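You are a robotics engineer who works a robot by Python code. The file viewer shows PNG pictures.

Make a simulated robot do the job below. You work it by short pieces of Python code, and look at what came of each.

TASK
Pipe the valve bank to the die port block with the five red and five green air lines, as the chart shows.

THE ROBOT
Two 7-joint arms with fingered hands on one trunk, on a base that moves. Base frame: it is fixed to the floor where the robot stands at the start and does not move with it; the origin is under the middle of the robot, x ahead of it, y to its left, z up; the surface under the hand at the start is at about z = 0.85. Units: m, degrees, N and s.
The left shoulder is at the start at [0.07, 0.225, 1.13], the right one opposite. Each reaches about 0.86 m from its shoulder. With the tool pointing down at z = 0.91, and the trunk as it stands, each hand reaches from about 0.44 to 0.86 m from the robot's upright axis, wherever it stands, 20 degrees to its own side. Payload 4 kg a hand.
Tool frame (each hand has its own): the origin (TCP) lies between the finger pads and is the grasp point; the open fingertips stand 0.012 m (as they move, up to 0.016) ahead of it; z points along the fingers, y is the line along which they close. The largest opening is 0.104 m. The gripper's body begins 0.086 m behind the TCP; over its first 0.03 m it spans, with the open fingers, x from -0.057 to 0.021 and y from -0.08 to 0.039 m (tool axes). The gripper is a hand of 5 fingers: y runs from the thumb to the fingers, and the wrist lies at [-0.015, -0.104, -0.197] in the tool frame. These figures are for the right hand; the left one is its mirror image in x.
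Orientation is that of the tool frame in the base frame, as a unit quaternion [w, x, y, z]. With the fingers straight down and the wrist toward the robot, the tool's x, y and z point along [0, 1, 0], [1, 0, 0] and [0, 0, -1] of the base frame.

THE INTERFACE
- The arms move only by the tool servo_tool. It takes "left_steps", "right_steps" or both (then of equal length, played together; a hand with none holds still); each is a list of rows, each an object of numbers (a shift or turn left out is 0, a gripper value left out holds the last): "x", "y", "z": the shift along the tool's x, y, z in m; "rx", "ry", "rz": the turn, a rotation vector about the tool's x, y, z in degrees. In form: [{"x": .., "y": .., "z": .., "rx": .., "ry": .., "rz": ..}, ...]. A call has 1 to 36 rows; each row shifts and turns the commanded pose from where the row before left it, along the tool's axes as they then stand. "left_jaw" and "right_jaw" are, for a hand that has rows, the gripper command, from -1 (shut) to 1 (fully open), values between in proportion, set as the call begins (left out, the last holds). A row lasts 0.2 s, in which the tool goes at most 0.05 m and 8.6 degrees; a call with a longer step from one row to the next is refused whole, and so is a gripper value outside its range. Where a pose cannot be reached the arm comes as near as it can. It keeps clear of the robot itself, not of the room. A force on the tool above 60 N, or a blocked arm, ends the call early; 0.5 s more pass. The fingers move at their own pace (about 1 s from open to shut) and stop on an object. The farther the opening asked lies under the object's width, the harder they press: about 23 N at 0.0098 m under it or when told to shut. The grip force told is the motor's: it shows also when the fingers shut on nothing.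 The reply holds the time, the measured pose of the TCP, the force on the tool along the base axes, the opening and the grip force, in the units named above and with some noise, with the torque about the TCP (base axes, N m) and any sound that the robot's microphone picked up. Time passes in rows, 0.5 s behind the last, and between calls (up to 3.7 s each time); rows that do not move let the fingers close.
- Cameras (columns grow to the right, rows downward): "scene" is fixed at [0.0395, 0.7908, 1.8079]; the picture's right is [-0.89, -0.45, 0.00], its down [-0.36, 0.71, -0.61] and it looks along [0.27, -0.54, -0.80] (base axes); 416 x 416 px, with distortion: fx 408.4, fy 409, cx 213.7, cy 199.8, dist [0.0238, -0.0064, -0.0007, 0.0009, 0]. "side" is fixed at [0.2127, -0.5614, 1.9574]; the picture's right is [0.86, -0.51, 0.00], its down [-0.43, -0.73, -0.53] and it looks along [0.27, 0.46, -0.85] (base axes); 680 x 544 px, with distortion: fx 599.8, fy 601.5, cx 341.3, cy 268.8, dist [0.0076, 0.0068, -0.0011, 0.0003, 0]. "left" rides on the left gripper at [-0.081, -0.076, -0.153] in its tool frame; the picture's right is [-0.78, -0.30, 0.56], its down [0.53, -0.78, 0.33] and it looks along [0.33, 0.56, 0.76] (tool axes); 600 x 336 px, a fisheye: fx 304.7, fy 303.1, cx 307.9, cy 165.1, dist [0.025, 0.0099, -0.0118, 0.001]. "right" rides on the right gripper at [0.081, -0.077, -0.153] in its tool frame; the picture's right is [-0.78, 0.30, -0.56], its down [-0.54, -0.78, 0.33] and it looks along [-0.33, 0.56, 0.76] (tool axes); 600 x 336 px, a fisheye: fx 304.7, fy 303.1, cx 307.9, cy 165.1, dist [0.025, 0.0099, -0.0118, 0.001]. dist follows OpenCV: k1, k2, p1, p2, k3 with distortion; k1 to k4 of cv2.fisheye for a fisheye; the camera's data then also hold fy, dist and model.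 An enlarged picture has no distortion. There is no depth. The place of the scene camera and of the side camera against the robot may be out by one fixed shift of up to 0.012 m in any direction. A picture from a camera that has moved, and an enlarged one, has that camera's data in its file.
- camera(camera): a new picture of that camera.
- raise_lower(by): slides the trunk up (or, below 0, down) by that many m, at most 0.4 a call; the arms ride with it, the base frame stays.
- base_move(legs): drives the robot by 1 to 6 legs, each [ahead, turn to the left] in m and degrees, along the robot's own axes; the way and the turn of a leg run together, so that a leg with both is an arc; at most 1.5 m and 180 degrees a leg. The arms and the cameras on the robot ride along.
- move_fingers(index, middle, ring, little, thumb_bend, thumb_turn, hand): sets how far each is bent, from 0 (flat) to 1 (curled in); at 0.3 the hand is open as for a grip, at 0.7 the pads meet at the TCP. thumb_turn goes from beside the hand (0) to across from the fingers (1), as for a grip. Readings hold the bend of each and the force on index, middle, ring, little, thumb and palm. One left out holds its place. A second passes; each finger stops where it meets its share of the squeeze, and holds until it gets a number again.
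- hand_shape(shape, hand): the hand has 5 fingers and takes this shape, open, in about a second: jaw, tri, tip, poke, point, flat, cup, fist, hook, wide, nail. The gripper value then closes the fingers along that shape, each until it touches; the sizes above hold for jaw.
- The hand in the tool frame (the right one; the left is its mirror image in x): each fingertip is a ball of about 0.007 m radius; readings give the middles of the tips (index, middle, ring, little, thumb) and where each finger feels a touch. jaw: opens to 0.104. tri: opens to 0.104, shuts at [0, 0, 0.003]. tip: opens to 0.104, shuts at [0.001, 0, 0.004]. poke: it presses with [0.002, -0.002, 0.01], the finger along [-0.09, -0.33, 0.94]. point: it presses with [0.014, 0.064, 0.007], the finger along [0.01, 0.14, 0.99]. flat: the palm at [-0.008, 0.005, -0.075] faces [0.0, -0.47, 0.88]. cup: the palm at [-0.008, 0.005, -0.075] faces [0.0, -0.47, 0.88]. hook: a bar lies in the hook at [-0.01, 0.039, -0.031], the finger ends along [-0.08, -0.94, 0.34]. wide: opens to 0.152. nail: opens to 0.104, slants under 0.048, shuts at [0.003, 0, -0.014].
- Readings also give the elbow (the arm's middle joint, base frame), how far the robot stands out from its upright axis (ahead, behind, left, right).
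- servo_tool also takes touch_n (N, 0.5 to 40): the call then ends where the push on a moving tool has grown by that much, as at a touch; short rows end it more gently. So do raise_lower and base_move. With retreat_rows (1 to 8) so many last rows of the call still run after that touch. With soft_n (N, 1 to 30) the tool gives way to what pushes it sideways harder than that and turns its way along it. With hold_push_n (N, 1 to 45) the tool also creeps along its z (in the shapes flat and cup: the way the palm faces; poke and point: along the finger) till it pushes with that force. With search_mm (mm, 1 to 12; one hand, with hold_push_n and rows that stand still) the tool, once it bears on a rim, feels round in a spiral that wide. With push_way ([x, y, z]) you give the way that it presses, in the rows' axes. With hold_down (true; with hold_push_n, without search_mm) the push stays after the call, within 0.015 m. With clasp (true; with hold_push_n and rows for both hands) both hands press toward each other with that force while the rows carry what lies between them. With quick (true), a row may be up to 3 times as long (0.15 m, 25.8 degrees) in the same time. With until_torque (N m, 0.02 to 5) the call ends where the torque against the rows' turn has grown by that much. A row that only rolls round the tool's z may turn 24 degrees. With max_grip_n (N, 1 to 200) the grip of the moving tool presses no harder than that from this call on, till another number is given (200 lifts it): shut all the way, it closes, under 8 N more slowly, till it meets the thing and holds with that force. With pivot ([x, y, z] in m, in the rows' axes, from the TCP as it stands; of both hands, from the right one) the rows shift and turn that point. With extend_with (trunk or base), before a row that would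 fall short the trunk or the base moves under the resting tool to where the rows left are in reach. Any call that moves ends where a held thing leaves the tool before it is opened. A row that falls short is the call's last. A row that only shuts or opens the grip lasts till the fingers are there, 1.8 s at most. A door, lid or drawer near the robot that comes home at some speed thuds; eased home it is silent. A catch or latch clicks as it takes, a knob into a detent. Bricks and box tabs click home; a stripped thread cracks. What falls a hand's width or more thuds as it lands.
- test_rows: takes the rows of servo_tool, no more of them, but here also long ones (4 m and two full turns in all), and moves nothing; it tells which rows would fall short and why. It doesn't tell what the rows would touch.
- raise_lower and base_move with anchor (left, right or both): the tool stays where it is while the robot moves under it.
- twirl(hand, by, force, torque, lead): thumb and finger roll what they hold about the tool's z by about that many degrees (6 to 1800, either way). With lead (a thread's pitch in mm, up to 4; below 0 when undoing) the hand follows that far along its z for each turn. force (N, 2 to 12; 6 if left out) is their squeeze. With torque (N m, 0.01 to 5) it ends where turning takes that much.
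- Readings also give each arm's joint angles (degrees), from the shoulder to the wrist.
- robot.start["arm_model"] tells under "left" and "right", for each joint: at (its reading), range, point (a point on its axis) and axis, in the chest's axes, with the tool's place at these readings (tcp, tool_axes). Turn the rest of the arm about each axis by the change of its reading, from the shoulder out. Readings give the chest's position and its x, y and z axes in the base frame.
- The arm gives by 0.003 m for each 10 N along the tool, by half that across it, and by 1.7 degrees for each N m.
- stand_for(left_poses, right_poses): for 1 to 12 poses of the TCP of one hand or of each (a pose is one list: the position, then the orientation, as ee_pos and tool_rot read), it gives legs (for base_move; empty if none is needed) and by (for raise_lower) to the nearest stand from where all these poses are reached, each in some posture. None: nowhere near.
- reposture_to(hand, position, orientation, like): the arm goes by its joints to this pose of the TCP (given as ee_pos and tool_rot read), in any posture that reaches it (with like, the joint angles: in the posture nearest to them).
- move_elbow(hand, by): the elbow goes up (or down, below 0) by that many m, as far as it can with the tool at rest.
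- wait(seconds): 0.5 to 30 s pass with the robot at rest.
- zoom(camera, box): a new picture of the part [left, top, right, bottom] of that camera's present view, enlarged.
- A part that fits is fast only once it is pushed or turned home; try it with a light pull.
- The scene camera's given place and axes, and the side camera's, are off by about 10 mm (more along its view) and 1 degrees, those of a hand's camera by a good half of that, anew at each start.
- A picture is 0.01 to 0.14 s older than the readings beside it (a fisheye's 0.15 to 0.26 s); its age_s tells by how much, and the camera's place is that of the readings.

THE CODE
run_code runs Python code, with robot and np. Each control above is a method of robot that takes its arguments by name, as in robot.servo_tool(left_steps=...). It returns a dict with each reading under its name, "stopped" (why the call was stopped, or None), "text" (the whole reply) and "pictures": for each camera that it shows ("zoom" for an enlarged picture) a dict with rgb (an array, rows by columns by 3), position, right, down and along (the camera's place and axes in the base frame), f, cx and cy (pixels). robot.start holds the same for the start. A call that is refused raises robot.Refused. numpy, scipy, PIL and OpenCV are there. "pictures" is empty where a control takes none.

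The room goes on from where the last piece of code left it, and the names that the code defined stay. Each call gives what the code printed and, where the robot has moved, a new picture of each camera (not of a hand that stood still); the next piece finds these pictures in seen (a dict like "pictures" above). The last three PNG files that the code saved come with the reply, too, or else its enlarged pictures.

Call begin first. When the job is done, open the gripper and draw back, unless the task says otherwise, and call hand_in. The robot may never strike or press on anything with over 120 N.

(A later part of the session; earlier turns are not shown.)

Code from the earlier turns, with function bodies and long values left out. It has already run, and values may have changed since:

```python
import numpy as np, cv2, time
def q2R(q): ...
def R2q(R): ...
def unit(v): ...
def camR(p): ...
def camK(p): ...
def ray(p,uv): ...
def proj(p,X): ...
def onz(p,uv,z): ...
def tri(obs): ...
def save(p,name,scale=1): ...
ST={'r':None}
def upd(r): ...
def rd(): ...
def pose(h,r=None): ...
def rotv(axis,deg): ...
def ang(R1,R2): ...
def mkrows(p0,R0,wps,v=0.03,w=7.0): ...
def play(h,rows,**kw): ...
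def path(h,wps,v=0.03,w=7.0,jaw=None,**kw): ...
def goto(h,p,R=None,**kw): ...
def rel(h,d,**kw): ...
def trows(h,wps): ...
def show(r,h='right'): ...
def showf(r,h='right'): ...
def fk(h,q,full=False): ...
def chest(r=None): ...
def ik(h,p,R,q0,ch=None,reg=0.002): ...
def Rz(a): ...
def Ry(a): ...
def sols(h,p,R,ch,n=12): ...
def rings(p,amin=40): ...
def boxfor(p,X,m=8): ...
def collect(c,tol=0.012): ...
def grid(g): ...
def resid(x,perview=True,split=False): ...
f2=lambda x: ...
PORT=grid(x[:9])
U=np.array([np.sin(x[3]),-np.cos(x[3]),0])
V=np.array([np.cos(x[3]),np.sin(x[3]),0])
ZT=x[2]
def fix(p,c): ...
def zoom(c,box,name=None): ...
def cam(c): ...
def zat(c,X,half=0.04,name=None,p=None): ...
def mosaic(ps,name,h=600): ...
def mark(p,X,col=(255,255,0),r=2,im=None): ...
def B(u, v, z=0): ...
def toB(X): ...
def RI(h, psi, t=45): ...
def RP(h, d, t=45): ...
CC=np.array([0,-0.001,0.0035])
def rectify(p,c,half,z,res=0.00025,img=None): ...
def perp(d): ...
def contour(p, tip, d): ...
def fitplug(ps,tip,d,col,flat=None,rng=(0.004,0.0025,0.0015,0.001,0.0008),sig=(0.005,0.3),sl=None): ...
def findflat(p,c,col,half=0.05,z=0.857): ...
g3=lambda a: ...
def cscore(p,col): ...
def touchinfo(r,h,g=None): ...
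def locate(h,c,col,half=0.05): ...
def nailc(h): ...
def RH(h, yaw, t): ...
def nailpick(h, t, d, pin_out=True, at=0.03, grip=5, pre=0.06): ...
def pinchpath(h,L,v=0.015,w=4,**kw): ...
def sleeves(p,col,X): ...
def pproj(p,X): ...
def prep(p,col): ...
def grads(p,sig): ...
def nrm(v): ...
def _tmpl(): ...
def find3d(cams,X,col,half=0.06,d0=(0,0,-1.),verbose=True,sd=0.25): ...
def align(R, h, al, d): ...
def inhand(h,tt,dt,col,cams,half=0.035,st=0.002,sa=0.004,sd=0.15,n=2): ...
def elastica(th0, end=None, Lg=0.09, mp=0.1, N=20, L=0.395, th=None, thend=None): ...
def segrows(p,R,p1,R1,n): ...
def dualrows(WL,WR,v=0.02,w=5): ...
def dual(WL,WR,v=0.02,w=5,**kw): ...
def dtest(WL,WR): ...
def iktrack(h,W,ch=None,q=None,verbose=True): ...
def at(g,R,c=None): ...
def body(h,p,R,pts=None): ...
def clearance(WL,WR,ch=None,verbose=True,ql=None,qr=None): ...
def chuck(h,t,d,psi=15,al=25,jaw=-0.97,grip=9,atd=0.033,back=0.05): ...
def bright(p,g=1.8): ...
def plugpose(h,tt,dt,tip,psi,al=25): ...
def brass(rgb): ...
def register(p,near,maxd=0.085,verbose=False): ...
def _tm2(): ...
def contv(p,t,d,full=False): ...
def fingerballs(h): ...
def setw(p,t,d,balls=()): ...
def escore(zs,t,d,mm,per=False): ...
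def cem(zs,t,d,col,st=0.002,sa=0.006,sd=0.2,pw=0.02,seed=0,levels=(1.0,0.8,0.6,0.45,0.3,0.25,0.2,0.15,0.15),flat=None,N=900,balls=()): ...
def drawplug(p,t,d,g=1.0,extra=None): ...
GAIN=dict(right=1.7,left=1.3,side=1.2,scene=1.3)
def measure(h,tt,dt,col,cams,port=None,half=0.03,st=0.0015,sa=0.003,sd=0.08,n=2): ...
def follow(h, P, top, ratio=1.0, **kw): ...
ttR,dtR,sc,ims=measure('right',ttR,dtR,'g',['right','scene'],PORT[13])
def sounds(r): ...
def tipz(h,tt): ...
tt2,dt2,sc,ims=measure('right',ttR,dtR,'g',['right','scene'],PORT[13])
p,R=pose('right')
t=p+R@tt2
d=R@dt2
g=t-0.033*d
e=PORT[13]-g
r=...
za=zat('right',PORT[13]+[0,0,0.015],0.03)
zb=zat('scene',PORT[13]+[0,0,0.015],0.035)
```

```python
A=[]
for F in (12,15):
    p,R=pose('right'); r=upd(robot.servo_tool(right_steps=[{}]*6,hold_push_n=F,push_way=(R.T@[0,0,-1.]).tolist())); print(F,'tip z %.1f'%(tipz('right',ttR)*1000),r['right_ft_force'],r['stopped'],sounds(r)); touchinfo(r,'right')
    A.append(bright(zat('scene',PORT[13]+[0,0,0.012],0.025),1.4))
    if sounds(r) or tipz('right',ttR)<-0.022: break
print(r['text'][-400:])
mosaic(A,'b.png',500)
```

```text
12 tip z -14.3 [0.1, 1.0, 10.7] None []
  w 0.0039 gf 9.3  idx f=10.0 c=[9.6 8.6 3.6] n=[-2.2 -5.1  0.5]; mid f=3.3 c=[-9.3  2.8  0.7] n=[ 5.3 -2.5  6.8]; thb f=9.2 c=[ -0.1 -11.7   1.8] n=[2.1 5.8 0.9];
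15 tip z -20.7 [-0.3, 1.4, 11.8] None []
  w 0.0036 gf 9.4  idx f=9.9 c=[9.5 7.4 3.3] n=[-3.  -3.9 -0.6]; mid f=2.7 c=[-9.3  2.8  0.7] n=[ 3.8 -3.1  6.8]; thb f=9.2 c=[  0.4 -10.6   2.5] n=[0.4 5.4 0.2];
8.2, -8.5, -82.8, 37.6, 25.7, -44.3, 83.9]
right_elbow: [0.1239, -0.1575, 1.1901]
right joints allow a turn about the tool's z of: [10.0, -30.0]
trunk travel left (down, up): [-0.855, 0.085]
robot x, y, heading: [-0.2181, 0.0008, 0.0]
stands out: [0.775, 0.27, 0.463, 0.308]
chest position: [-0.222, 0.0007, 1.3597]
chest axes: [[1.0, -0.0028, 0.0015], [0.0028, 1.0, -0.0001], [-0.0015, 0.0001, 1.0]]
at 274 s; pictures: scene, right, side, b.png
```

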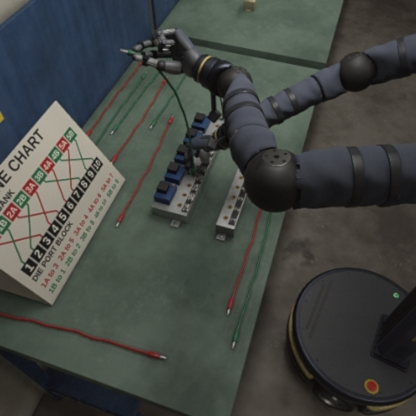

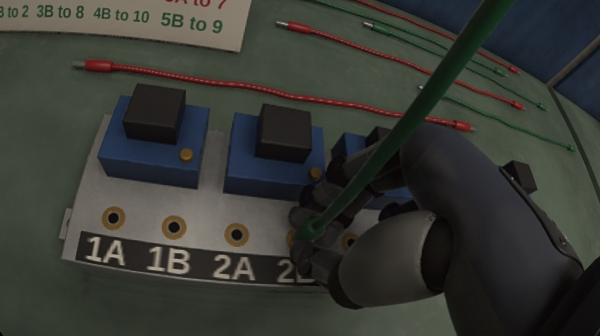

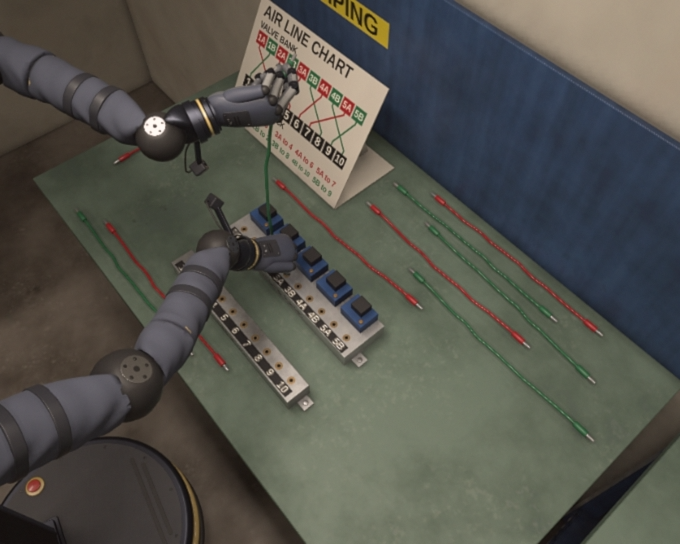

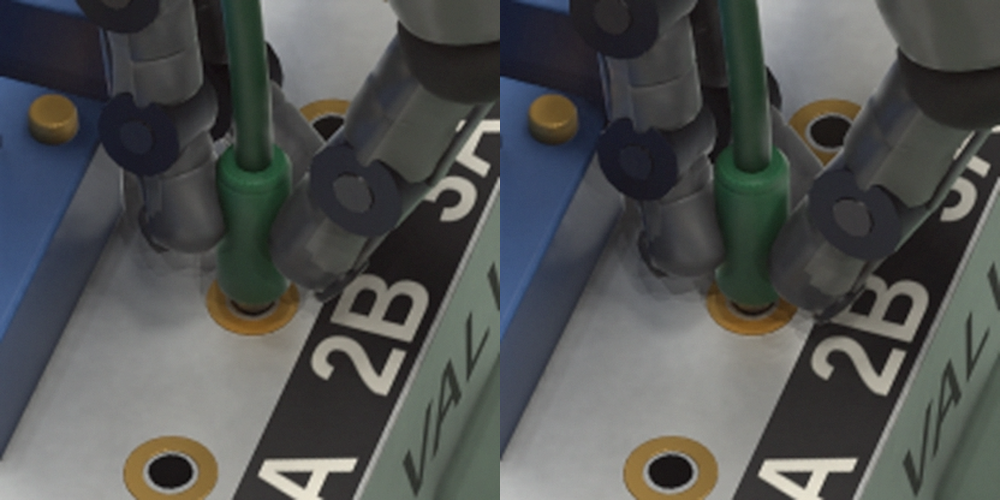

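```python
def depth(i,col,cams,d0=0.012,balls=(),half=0.03):
    P=PORT[i]; zs=[]
    for c in cams:
        try: zs.append(register(zat(c,P+[0,0,0.014],half*(1.25 if c in('side','scene') else 1)),P))
        except robot.Refused: pass
    d=np.array([0,0,-1.]); t=P+d0*d
    bl=list(balls)
    t,d,sc=cem(zs,t,d,col,st=0.0005,sa=0.003,sd=0.04,balls=bl)
    print('port',i,'tip-port mm',np.round((toB(t)-toB(P))*1000,2),'tilt',np.round(np.degrees([d@U,d@V]),1),sc)
    return ZT-t[2],[drawplug(z,t,d,GAIN[z['cam']]) for z in zs]
r=rel('right',[0,0,0.001])
r=upd(robot.servo_tool(right_steps=[{}]*5,right_jaw=-0.7)); touchinfo(r,'right'); print(sounds(r))
r=rel('right',[0,0,0.008],v=0.003); rd(); r=rd(); touchinfo(r,'right')
dp,ims=depth(13,'g',['right','scene'],balls=fingerballs('right')); mosaic(ims,'a.png',600)
```

```text
w 0.013 gf 0.0  idx f=4.0 c=[ 9.4 13.   4. ] n=[ 1.6 13.2 -9.4]; mid f=3.7 c=[-8.8  8.6  1.6] n=[ -2.7  27.6 -12.4];
[]
  right off target by 7.3 mm 0.4 deg
  w 0.0126 gf 0.2  idx f=1.6 c=[ 9.4 14.2  4.8] n=[ 0.1 12.4 -8. ]; mid f=2.4 c=[-9.3  8.6  1.5] n=[-0.9 26.8 -9.6];
port 13 tip-port mm [ -0.31  -0.16 -12.81] tilt [-0.1 -0.3] [0.58 0.31]
at 280 s; pictures: scene, right, side, a.png
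```

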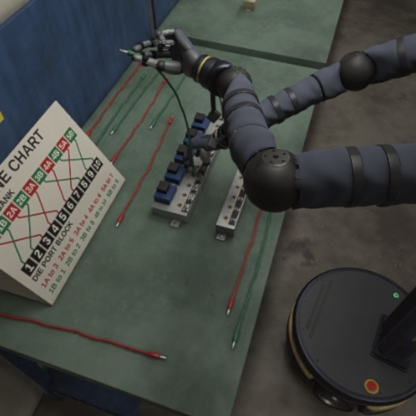

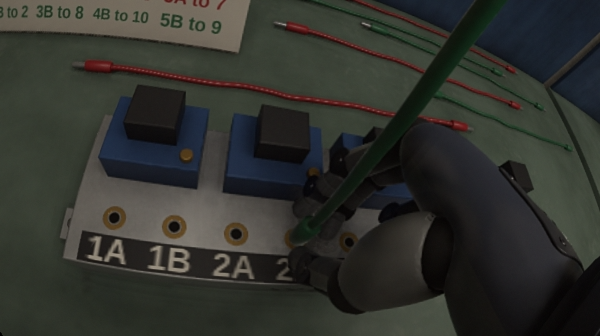

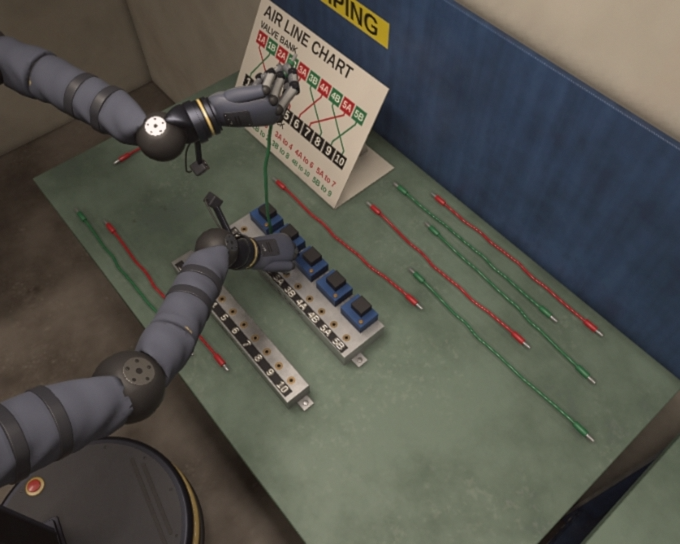

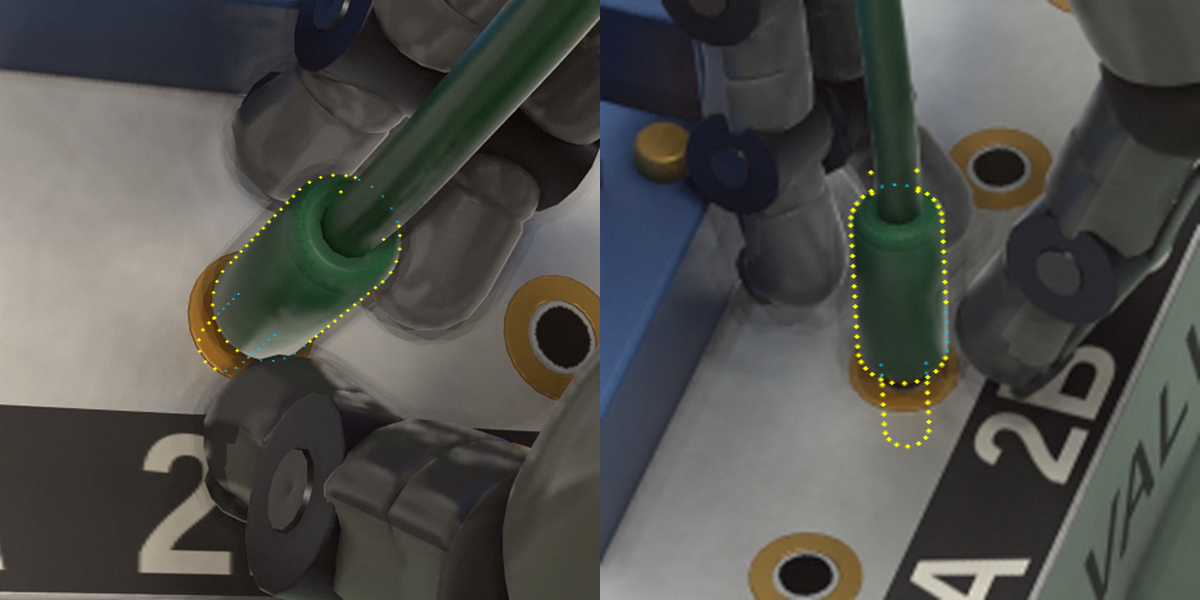

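```python
r=rel('right',[0,0,0.012],v=0.003); touchinfo(r,'right')
dt=unit([-0.29,0,0.957]); tt=CC+0.037*dt
P=plugpose('right',tt,dt,PORT[13]-[0,0,0.0128],35,17)
r=path('right',[P],v=0.004,w=3); r=rd(); r=path('right',[P]); r=rd(); show(r); touchinfo(r,'right')
r=upd(robot.servo_tool(right_steps=[{}]*8,right_jaw=-1,max_grip_n=16)); r=rd(); touchinfo(r,'right'); print(r['right_mean force'])
A=[bright(zat('scene',PORT[13]+[0,0,0.012],0.025),1.4)]
for F in (14,18):
    p,R=pose('right'); r=upd(robot.servo_tool(right_steps=[{}]*4,hold_push_n=F,push_way=(R.T@[0,0,-1.]).tolist())); print(F,'tip z %.1f'%(tipz('right',tt)*1000),r['right_ft_force'],r['stopped'],sounds(r)); touchinfo(r,'right')
    A.append(bright(zat('scene',PORT[13]+[0,0,0.012],0.025),1.4))
    if sounds(r) or tipz('right',tt)<-0.021: break
mosaic(A,'b.png',500)
```

```text
w 0.0154 gf 0.1 
None pos [0.4488, 0.1038, 0.9197] q [-0.077, 0.835, 0.531, 0.126] F [-1.4, 0.4, -0.6] w 0.0148 gf 0.1 J [58.1, -12.5, -80.6, 36.4, 18.2, -55.6, 98.9] elb [0.1204, -0.1348, 1.1942]
  w 0.0148 gf 0.1 
  w 0.0002 gf 11.8  idx f=4.1 c=[8.8 3.5 3.8] n=[-1.8  0.  -1.2]; mid f=8.2 c=[-9.1  6.8  3.3] n=[ 4.  -2.5  7.2]; thb f=11.1 c=[  0.3 -10.4   3. ] n=[-0.6  4.7 -0.2];
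[-0.7, -1.6, 0.33]
14 tip z -14.8 [-2.4, -2.3, 10.1] None []
  w 0.0 gf 15.6  idx f=5.0 c=[10.6  1.1  3.5] n=[-3.   1.3 -4.3]; mid f=11.4 c=[-7.8  7.1  4.2] n=[ 3.9 -1.4  6.9]; thb f=18.1 c=[ -1.2 -11.5   2.8] n=[1. 5. 0.];
18 tip z -19.1 [-1.6, -4.0, 17.1] None ['heard: snap']
  w 0.0 gf 16.1  idx f=5.2 c=[10.1  0.8  4. ] n=[-1.4  1.1 -5.2]; mid f=13.5 c=[-9.6  7.3  3.8] n=[ 5.7 -3.1  7.4]; thb f=19.4 c=[ -1.2 -11.5   2.8] n=[1.1 4.9 0.2];
at 290 s; pictures: scene, right, side, b.png
```

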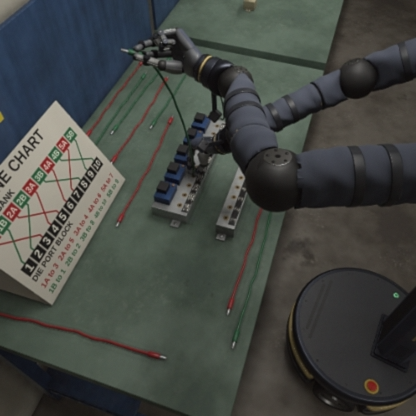

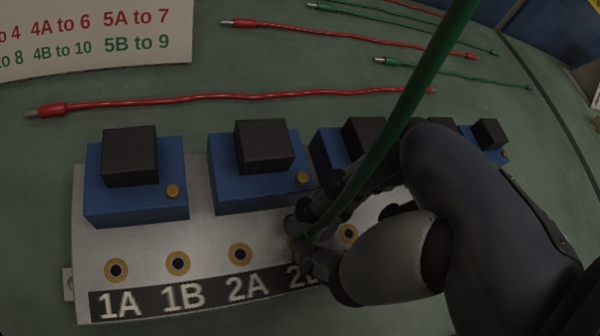

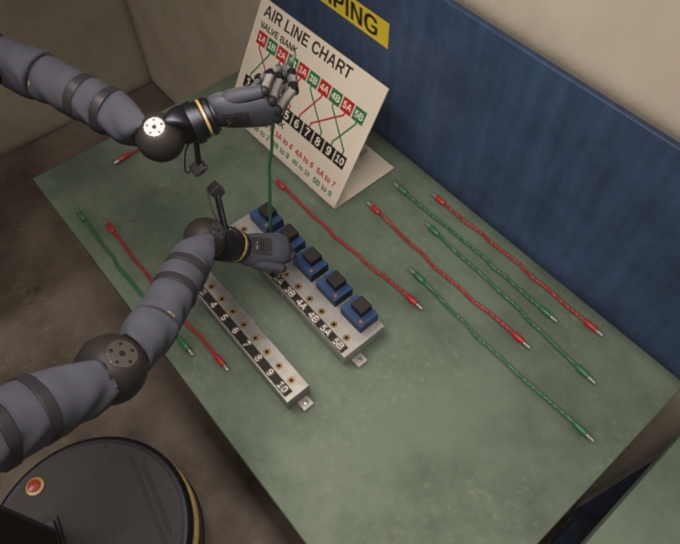

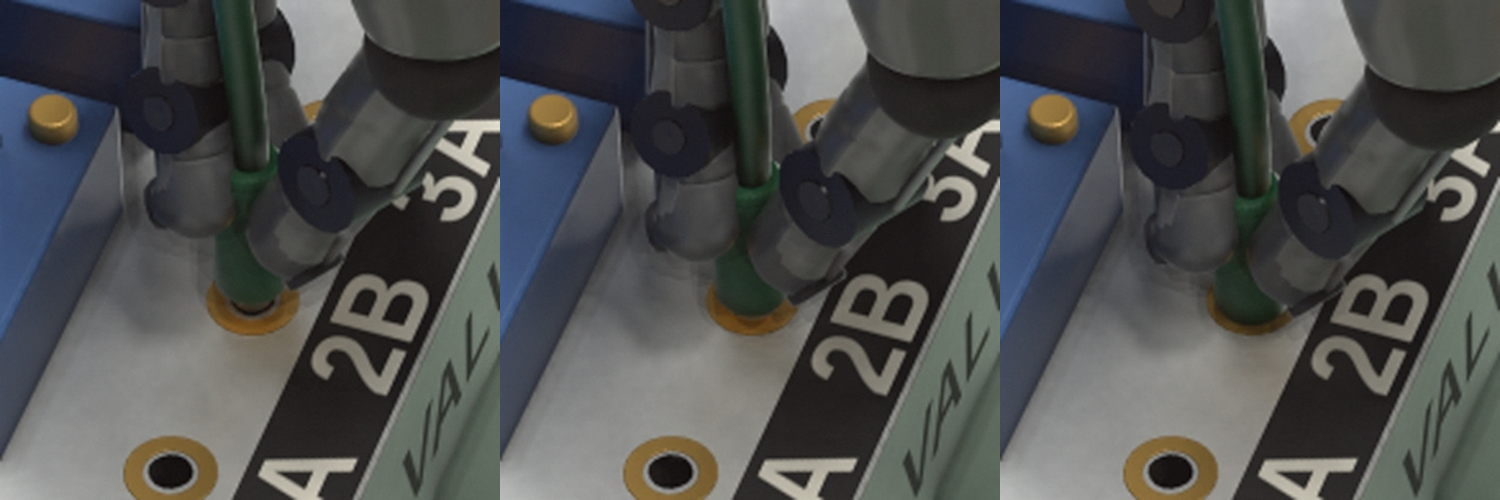

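```python
def up(h,dz,**kw):
    p,R=pose(h); return play(h,mkrows(p,R,[(p+[0,0,dz],R)],v=kw.pop('v',0.002))+[{}]*kw.pop('rest',0),**kw)
r=up('right',0.005,rest=2); print(tipz('right',tt),r['right_ft_force'],r.get('right_mean force'))
r=up('right',0.0022,rest=3); print(tipz('right',tt),r['right_ft_force'],r.get('right_mean force'),sounds(r))
r=up('right',-0.0015)
r=upd(robot.servo_tool(right_steps=[{}]*4,right_jaw=-0.8)); touchinfo(r,'right')
r=up('right',0.022,v=0.004); r=upd(robot.servo_tool(right_steps=[{}]*2,right_jaw=-0.55)); touchinfo(r,'right')
p,R=pose('right'); fw=unit([R[0,2],R[1,2],0]); lean=unit([R[0,0],R[1,0],0])
r=rel('right',-0.05*lean+[0,0,0.01],v=0.01); rd(); r=rd(); touchinfo(r,'right'); touchinfo(r,'left')
dp,ims=depth(13,'g',['right','scene'],d0=0.016); mosaic(ims,'a.png',500)
```

```text
-0.018822129071299654 [-1.4, -3.7, 9.0] [-1.44, -3.89, 9.52]
-0.0187222959968274 [-1.6, -3.1, 7.3] [-1.58, -3.49, 6.7] []
  w 0.0121 gf 0.0 
  w 0.0241 gf 0.1 
  w 0.0242 gf 0.1 
  w 0.0009 gf 6.4  idx f=4.3 c=[-8.7  5.2  4.7] n=[ 1.3 -1.7 -0.7]; mid f=4.7 c=[9.8 3.9 2. ] n=[-4.9 -1.4  3.1]; thb f=4.2 c=[ -0.7 -10.4   3.3] n=[-0.2  6.5  0.3];
port 13 tip-port mm [  0.02  -0.07 -16.55] tilt [ 0.1 -0.1] [0.57 0.44]
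at 301 s; pictures: scene, right, left, side, a.png
```

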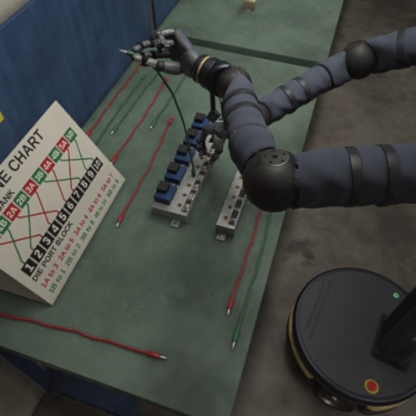

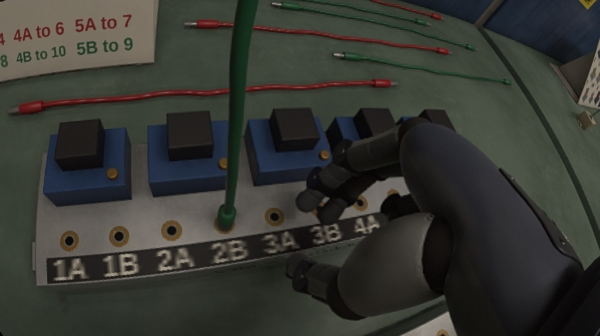

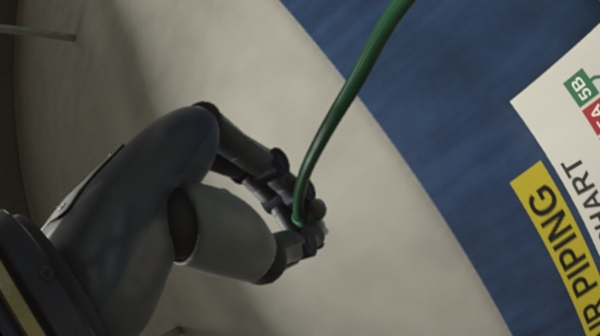

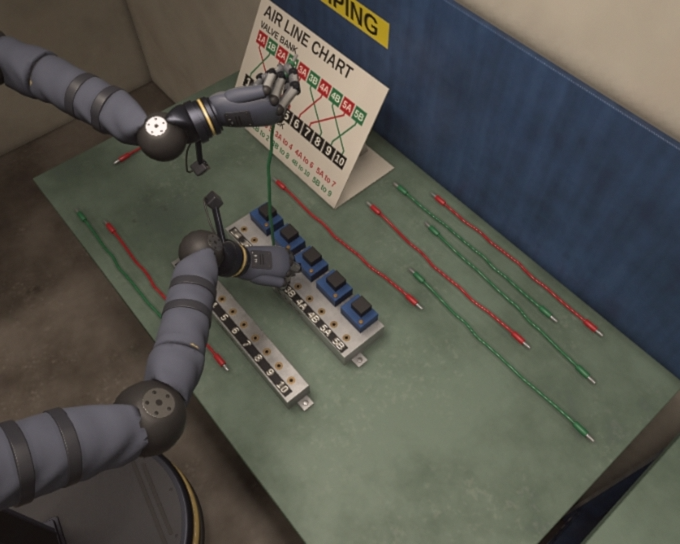

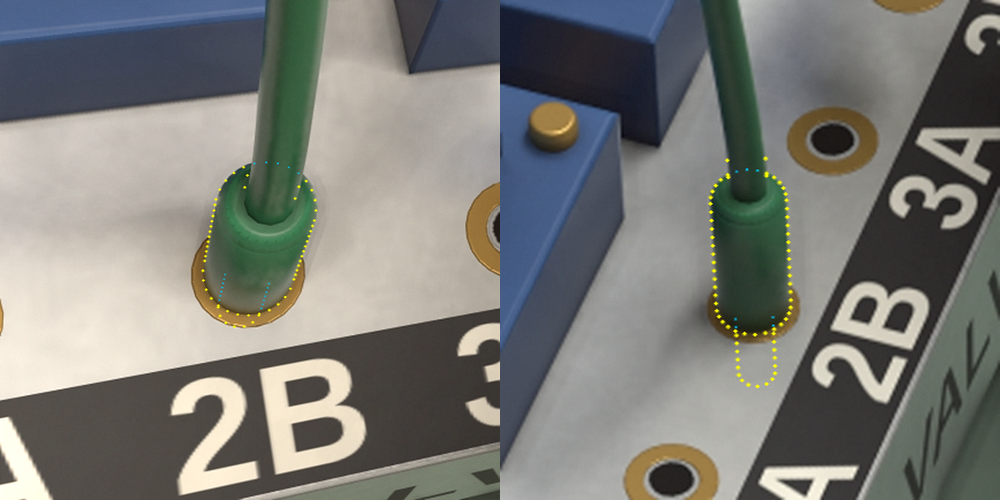

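```python
r=path('right',[(B(0.22,0.10,1.0),RI('right',20,30)),(B(0.26,0.0,0.98),RI('right',0,60))])
WL=[at(B(u,v,z),RH('left',yw,tl)) for u,v,z,yw,tl in [(0.02,0.18,1.27,60,85),(-0.07,0.12,1.19,85,55),(-0.07,0.04,1.10,110,20)]]
print([round(np.linalg.norm(w[0]-PORT[13]-[0,0,0.028]),3) for w in WL])
print(trows('left',WL)['text'][:200])
r=path('left',WL,v=0.015,w=4); r=rd(); touchinfo(r,'left'); show(r,'left')
```

```text
[np.float64(0.366), np.float64(0.328), np.float64(0.277)]
every row is in reach
left fingertips at the last pose, as now bent (base frame): [[0.33, 0.265, 1.096], [0.325, 0.28, 1.104], [0.321, 0.269, 1.173], [0.315, 0.278, 1.181], [0.315, 0.266, 1.1]]
  w 0.0009 gf 5.7  idx f=4.5 c=[-8.7  5.2  4.7] n=[ 1.8 -2.5 -0.9]; mid f=4.7 c=[9.8 3.9 2. ] n=[-4.7 -1.   3.1]; thb f=4.2 c=[ -0.7 -10.4   3.3] n=[0.2 6.5 0. ];
None pos [0.3242, 0.2688, 1.102] q [-0.145, 0.565, 0.806, 0.097] F [0.3, 0.5, 0.1] w 0.0009 gf 5.7 J [56.3, 41.7, -59.0, 109.4, 26.1, -109.0, 58.8] elb [0.0736, 0.4315, 1.2267]
at 310 s; pictures: scene, right, left, side
```

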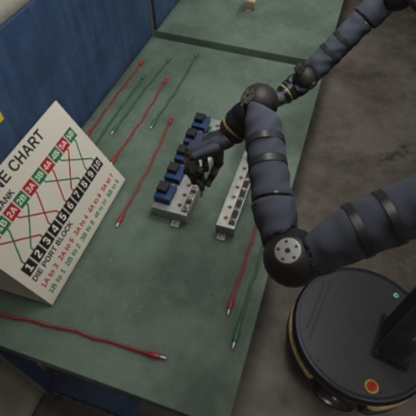

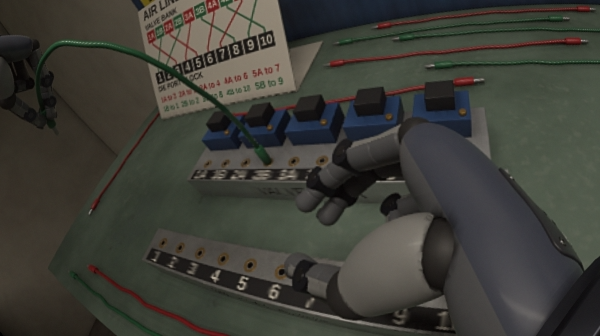

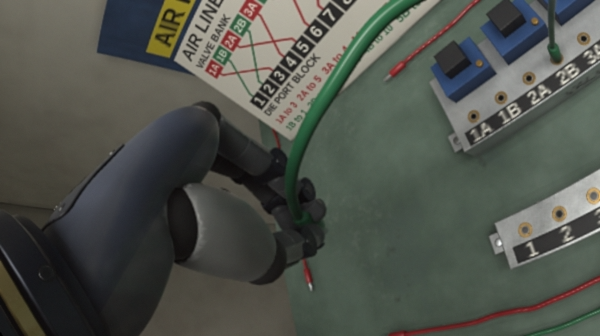

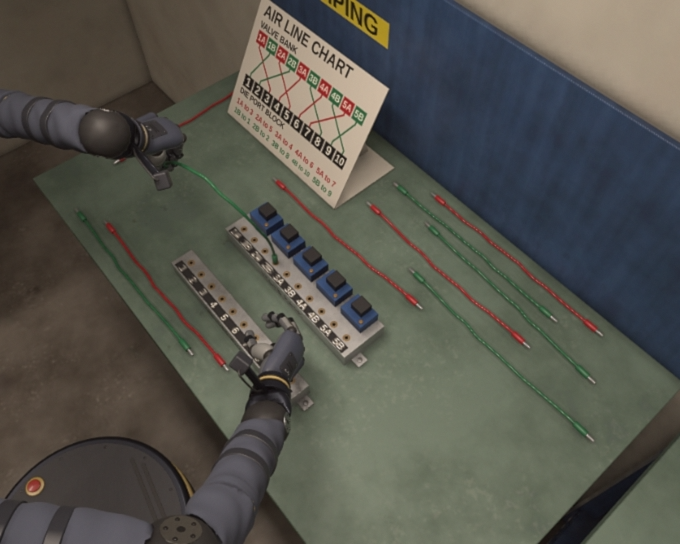

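```python
dtL=unit([0.25,0.03,0.97]); ttL=np.array([-0.001,0.0005,0.0035])+0.033*dtL
P=plugpose('left',ttL,dtL,PORT[1]+[0,0,0.025],35,15)
r=path('left',[at(B(-0.02,0.0,1.0),RI('left',25,5)),P],v=0.012,w=4); rd(); r=rd(); touchinfo(r,'left'); show(r,'left')
ttL,dtL,sc,ims=measure('left',ttL,dtL,'g',['left','right','side'],PORT[1],st=0.002,sd=0.15,n=3); mosaic(ims,'a.png',500)
```

```text
w 0.0008 gf 6.3  idx f=3.9 c=[-8.7  5.2  4.7] n=[ 2.  -1.7 -1.1]; mid f=4.7 c=[9.8 3.9 2. ] n=[-4.8 -0.4  1.1]; thb f=3.8 c=[ -0.7 -10.4   3.3] n=[-0.4  5.9  0.3];
None pos [0.3014, 0.1581, 0.952] q [0.113, 0.384, 0.915, -0.061] F [0.2, 0.6, -0.2] w 0.0008 gf 6.3 J [31.1, 33.0, -57.3, 108.0, 5.9, -90.8, 104.6] elb [0.0082, 0.3907, 1.1226]
  reg left 1 [-0.48 -0.52  0.  ]
  reg right 2 [-0.21  0.04  0.  ]
  reg side 1 [-0.04  0.09  0.  ]
inhand tip [ 4.9  3.1 36.4] alpha 9.8 beta 1.9 [0.56 0.49 0.58]
  tip-port u,v,z mm [ 1.4   3.3  25.21] tilt u,v deg [3.7 3.2]
at 314 s; pictures: scene, left, side, a.png
```

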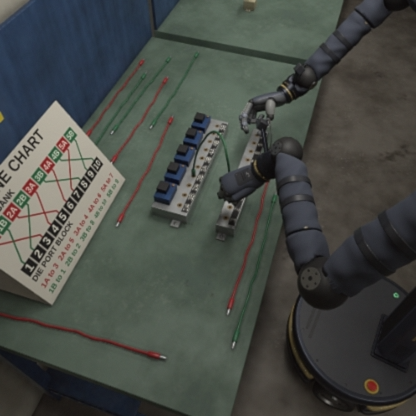

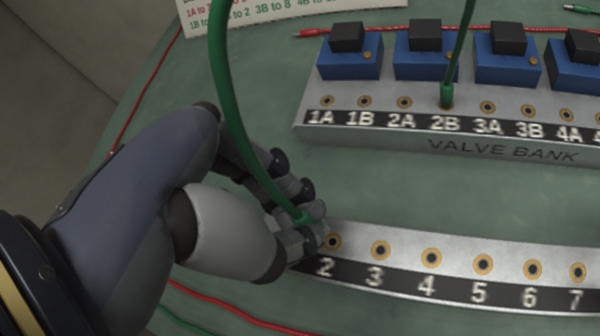

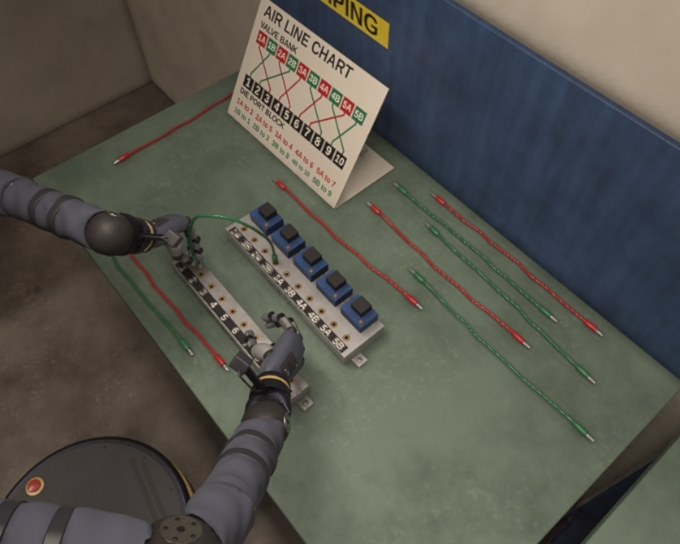

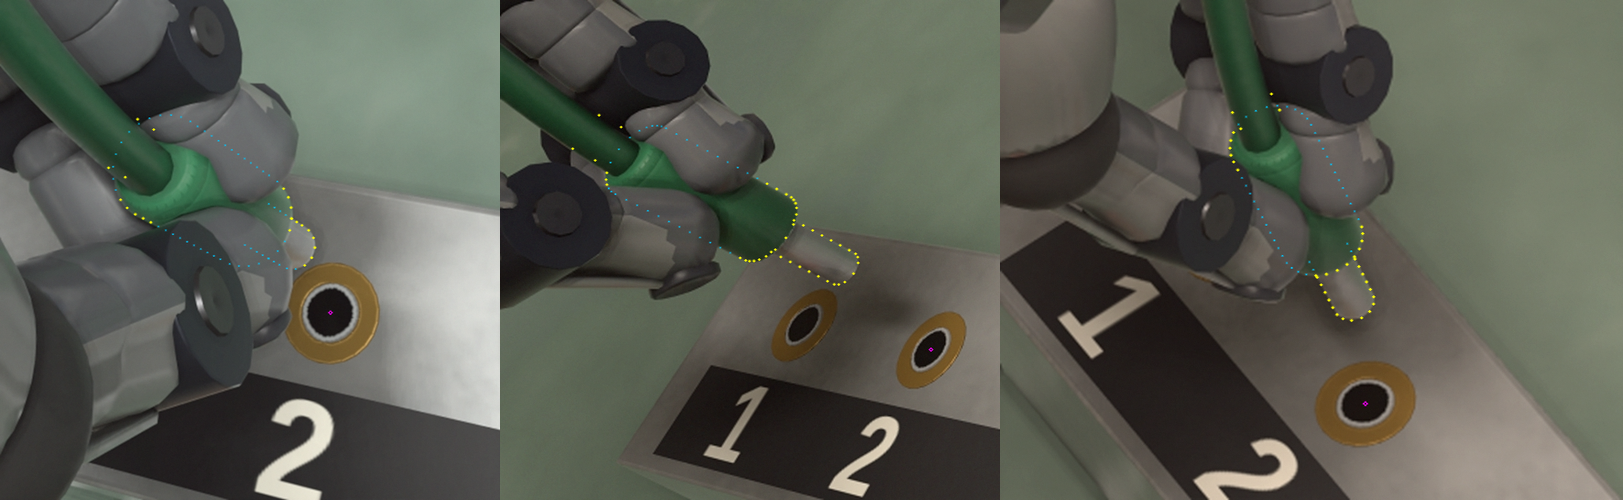

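```python
lib12=r'''
def sounds(r): return [l for l in r['text'].split('\n') if l.startswith('heard')]
def tipz(h,tt): p,R=pose(h); return (p+R@tt)[2]-ZT
def up(h,dz,**kw):
    p,R=pose(h); return play(h,mkrows(p,R,[(p+[0,0,dz],R)],v=kw.pop('v',0.002))+[{}]*kw.pop('rest',0),**kw)
def uprightmove(h,tt,dt,tip,top=None,**kw):
    p,R=pose(h); a=R@dt; d=np.array([0,0,-1.]); ax=np.cross(a,d); s=np.linalg.norm(ax)
    R1=rotv(ax,np.degrees(np.arctan2(s,a@d)))@R if s>1e-6 else R
    return follow(h,(np.array(tip)-R1@tt,R1),top,**kw)
def hover(h,tt,dt,col,cams,i,top=None,z=0.003,tries=3):
    for k in range(tries):
        uprightmove(h,tt,dt,PORT[i]+[0,0,z],top if k==0 else None,v=0.006,w=3); rd(); rd()
        tt,dt,sc,ims=measure(h,tt,dt,col,cams,PORT[i])
        p,R=pose(h); e=p+R@tt-PORT[i]; tl=np.degrees(np.arccos(-(R@dt)[2]))
        if np.hypot(*e[:2])<0.0011 and tl<2.5: break
    return tt,dt,e,sc,ims
def enter(h,tt,e,depth=0.007):
    p,R=pose(h); r=path(h,[(p-[e[0],e[1],0],R)]) if np.hypot(*e[:2])>0.0003 else None
    r=up(h,-(e[2]+depth),v=0.001,touch_n=3.5,rest=1); z=tipz(h,tt)
    print('enter: tip z %.1f'%(z*1000),r[h+'_ft_force']); touchinfo(r,h)
    return z<-0.004
def press(h,tt,grip=16,Fs=(12,17,20),zmin=-0.0225):
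    r=upd(robot.servo_tool(**{h+'_steps':[{}]*4,h+'_jaw':-1},max_grip_n=grip)); touchinfo(r,h)
    for F in Fs:
        p,R=pose(h); r=upd(robot.servo_tool(**{h+'_steps':[{}]*4},hold_push_n=F,push_way=(R.T@[0,0,-1.]).tolist()))
        print(' push',F,'tip z %.1f'%(tipz(h,tt)*1000),r[h+'_ft_force'],r['stopped'],sounds(r),r[h+'_finger forces'])
        if sounds(r): return True
        if tipz(h,tt)<zmin or r['stopped']: break
    return False
'''
open('lib12.py','w').write(lib12); exec(lib12)
ttL,dtL,e,sc,ims=hover('left',ttL,dtL,'g',['left','right','side'],1); mosaic(ims,'a.png',450)
if np.hypot(*e[:2])<0.0015:
    ok=enter('left',ttL,e); print(ok)
    mosaic([bright(zat(c,PORT[1]+[0,0,0.012],0.03),GAIN[c]) for c in('right','side')],'b.png',450)
```

```text
reg left 1 [ 0.96 -1.52  0.  ]
  reg right 2 [-0.31  0.09  0.  ]
  reg side 2 [-0.13  0.14  0.  ]
inhand tip [ 3.   2.  37.2] alpha 9.1 beta 1.4 [0.53 0.61 0.55]
  tip-port u,v,z mm [0.95 0.45 3.7 ] tilt u,v deg [0.9 0.1]
STOP: stopped in row 12 (left hand): the force on the tool changed by as much as was asked; the commanded pose now lies on the row's line, as far along as the tool got
enter: tip z -7.2 [-1.3, 0.3, 0.6]
  w 0.0 gf 8.9  idx f=3.6 c=[-8.9  1.8  4. ] n=[ 1.7  0.8 -3.8]; mid f=6.2 c=[10.4  2.7  1.5] n=[-5.1  0.5  1.4]; thb f=6.8 c=[-2.  -8.4  1.8] n=[1.  4.8 0.6];
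True
at 320 s; pictures: scene, left, side, a.png, b.png
```

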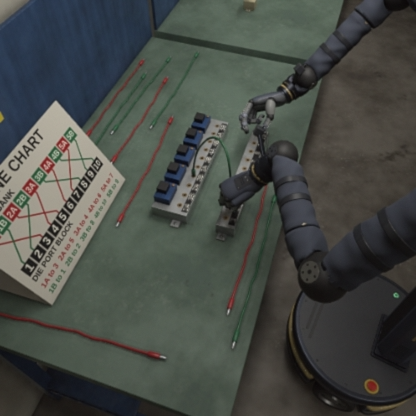

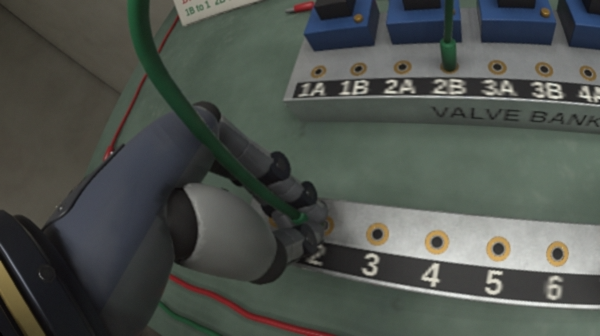

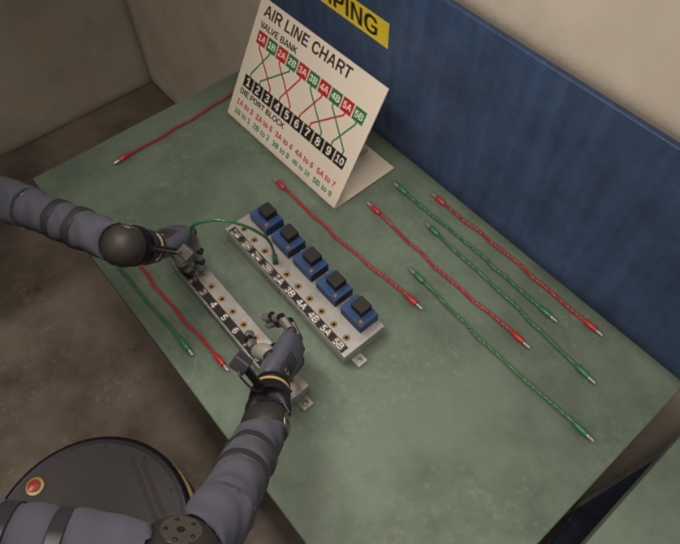

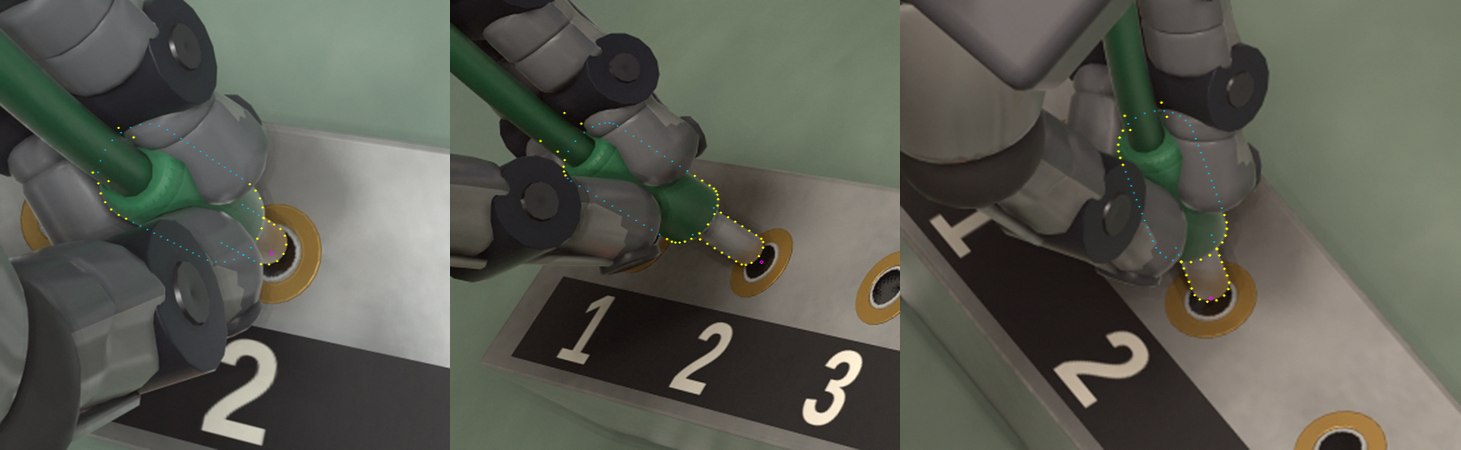

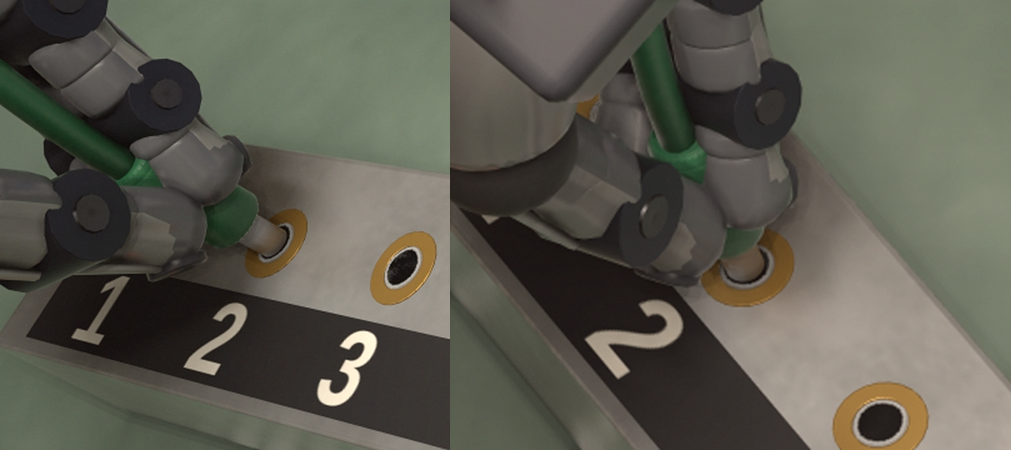

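```python
ok=press('left',ttL); print(ok)
mosaic([bright(zat(c,PORT[1]+[0,0,0.012],0.03),GAIN[c]) for c in('right','side')],'b.png',450)
```

```text
w 0.0 gf 10.9  idx f=4.8 c=[-8.9  1.8  4. ] n=[ 1.4  1.2 -5.5]; mid f=8.3 c=[10.  1.  2.] n=[-5.   1.9  2.2]; thb f=9.2 c=[-2.2 -8.1  2.1] n=[1.3 4.9 0.1];
 push 12 tip z -14.0 [-2.9, -2.2, 7.0] None [] [0.1, 7.2, 0.0, 0.0, 14.8, 0.0]
 push 17 tip z -17.4 [-3.1, -2.6, 12.9] None [] [0.2, 7.9, 0.1, 0.1, 15.2, 0.1]
 push 20 tip z -21.3 [-3.9, -2.5, 19.0] None ['heard: snap'] [3.1, 9.3, 0.0, 0.0, 15.5, 0.0]
True
at 325 s; pictures: scene, left, side, b.png
```

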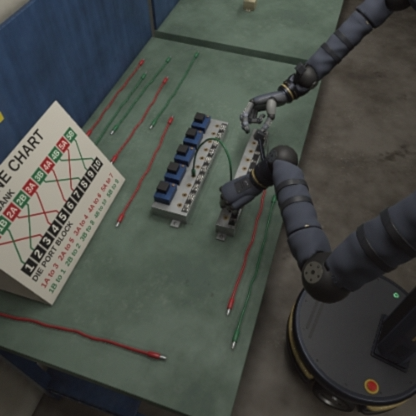

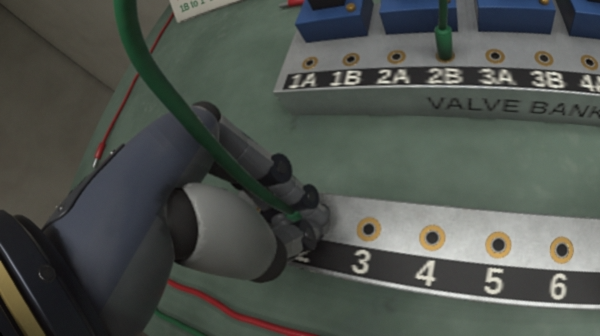

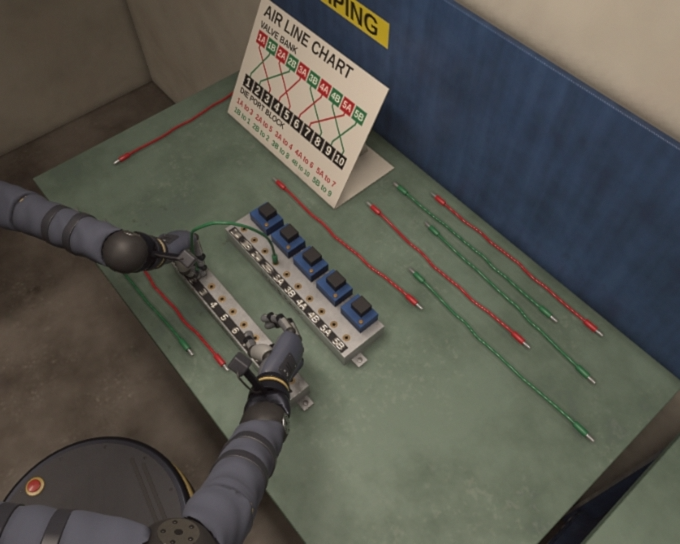

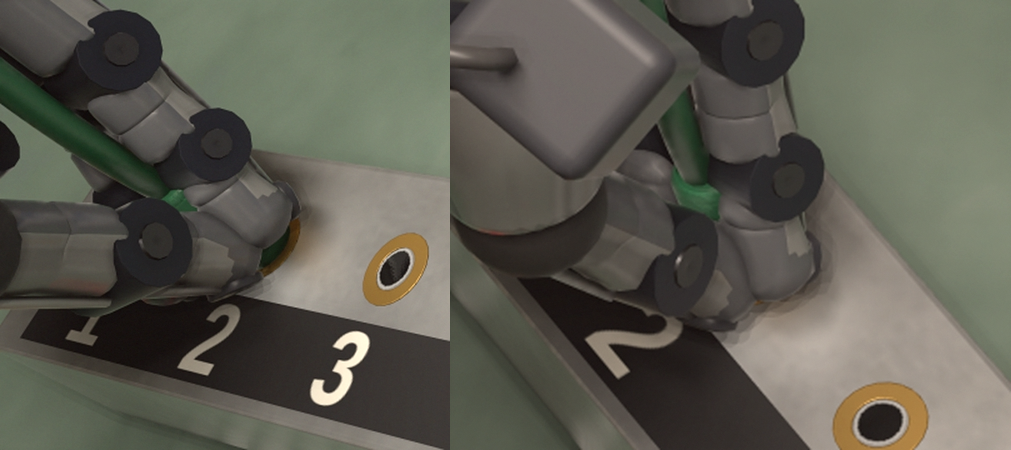

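```python
lib13=r'''
def pulltest(h,tt):
    for k in range(8):
        F=ST['r'][h+'_ft_force'][2]
        if F<-2.5: break
        r=up(h,min(0.007,max(0.0015,(F+4)*0.00038)),rest=2)
    print('pull: Fz %.1f tip z %.1f'%(ST['r'][h+'_ft_force'][2],tipz(h,tt)*1000),sounds(ST['r']))
    up(h,-0.0015)
def release(h,back=0.05,jaw2=-0.55):
    r=upd(robot.servo_tool(**{h+'_steps':[{}]*4,h+'_jaw':-0.8})); touchinfo(r,h)
    r=up(h,0.022,v=0.004,touch_n=5); r=upd(robot.servo_tool(**{h+'_steps':[{}]*2,h+'_jaw':jaw2})); touchinfo(r,h)
    p,R=pose(h); lean=unit([R[0,0],R[1,0],0])*(-1 if h=='right' else 1)
    r=rel(h,back*lean+[0,0,0.01],v=0.008,touch_n=4); touchinfo(r,h); return r
'''
open('lib13.py','w').write(lib13); exec(lib13)
pulltest('left',ttL); release('left')
r=rel('left',-0.08*U-0.04*V+[0,0,0.05]); rd(); r=rd()
dp,ims=depth(1,'g',['right','side'],d0=0.016); mosaic(ims,'a.png',400)
mosaic([zat('side',B(0.08,0.07,0.98),0.15),zat('scene',B(0.08,0.07,0.98),0.15)],'b.png',545)
```

```text
pull: Fz -4.7 tip z -20.0 []
  w 0.0104 gf 0.1  idx f=21.1 c=[-9.1 14.5  5.9] n=[ 0.7 -0.9 -2.5]; mid f=23.0 c=[ 9.2 11.6  4.5] n=[-4.2  0.2  5.2];
  w 0.0222 gf 0.1 
  w 0.0222 gf 0.0 
  left off target by 3.2 mm 0.3 deg
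port 1 tip-port mm [  0.43   0.13 -16.41] tilt [0.9 1.2] [0.43 0.48]
at 339 s; pictures: scene, left, side, a.png, b.png
```

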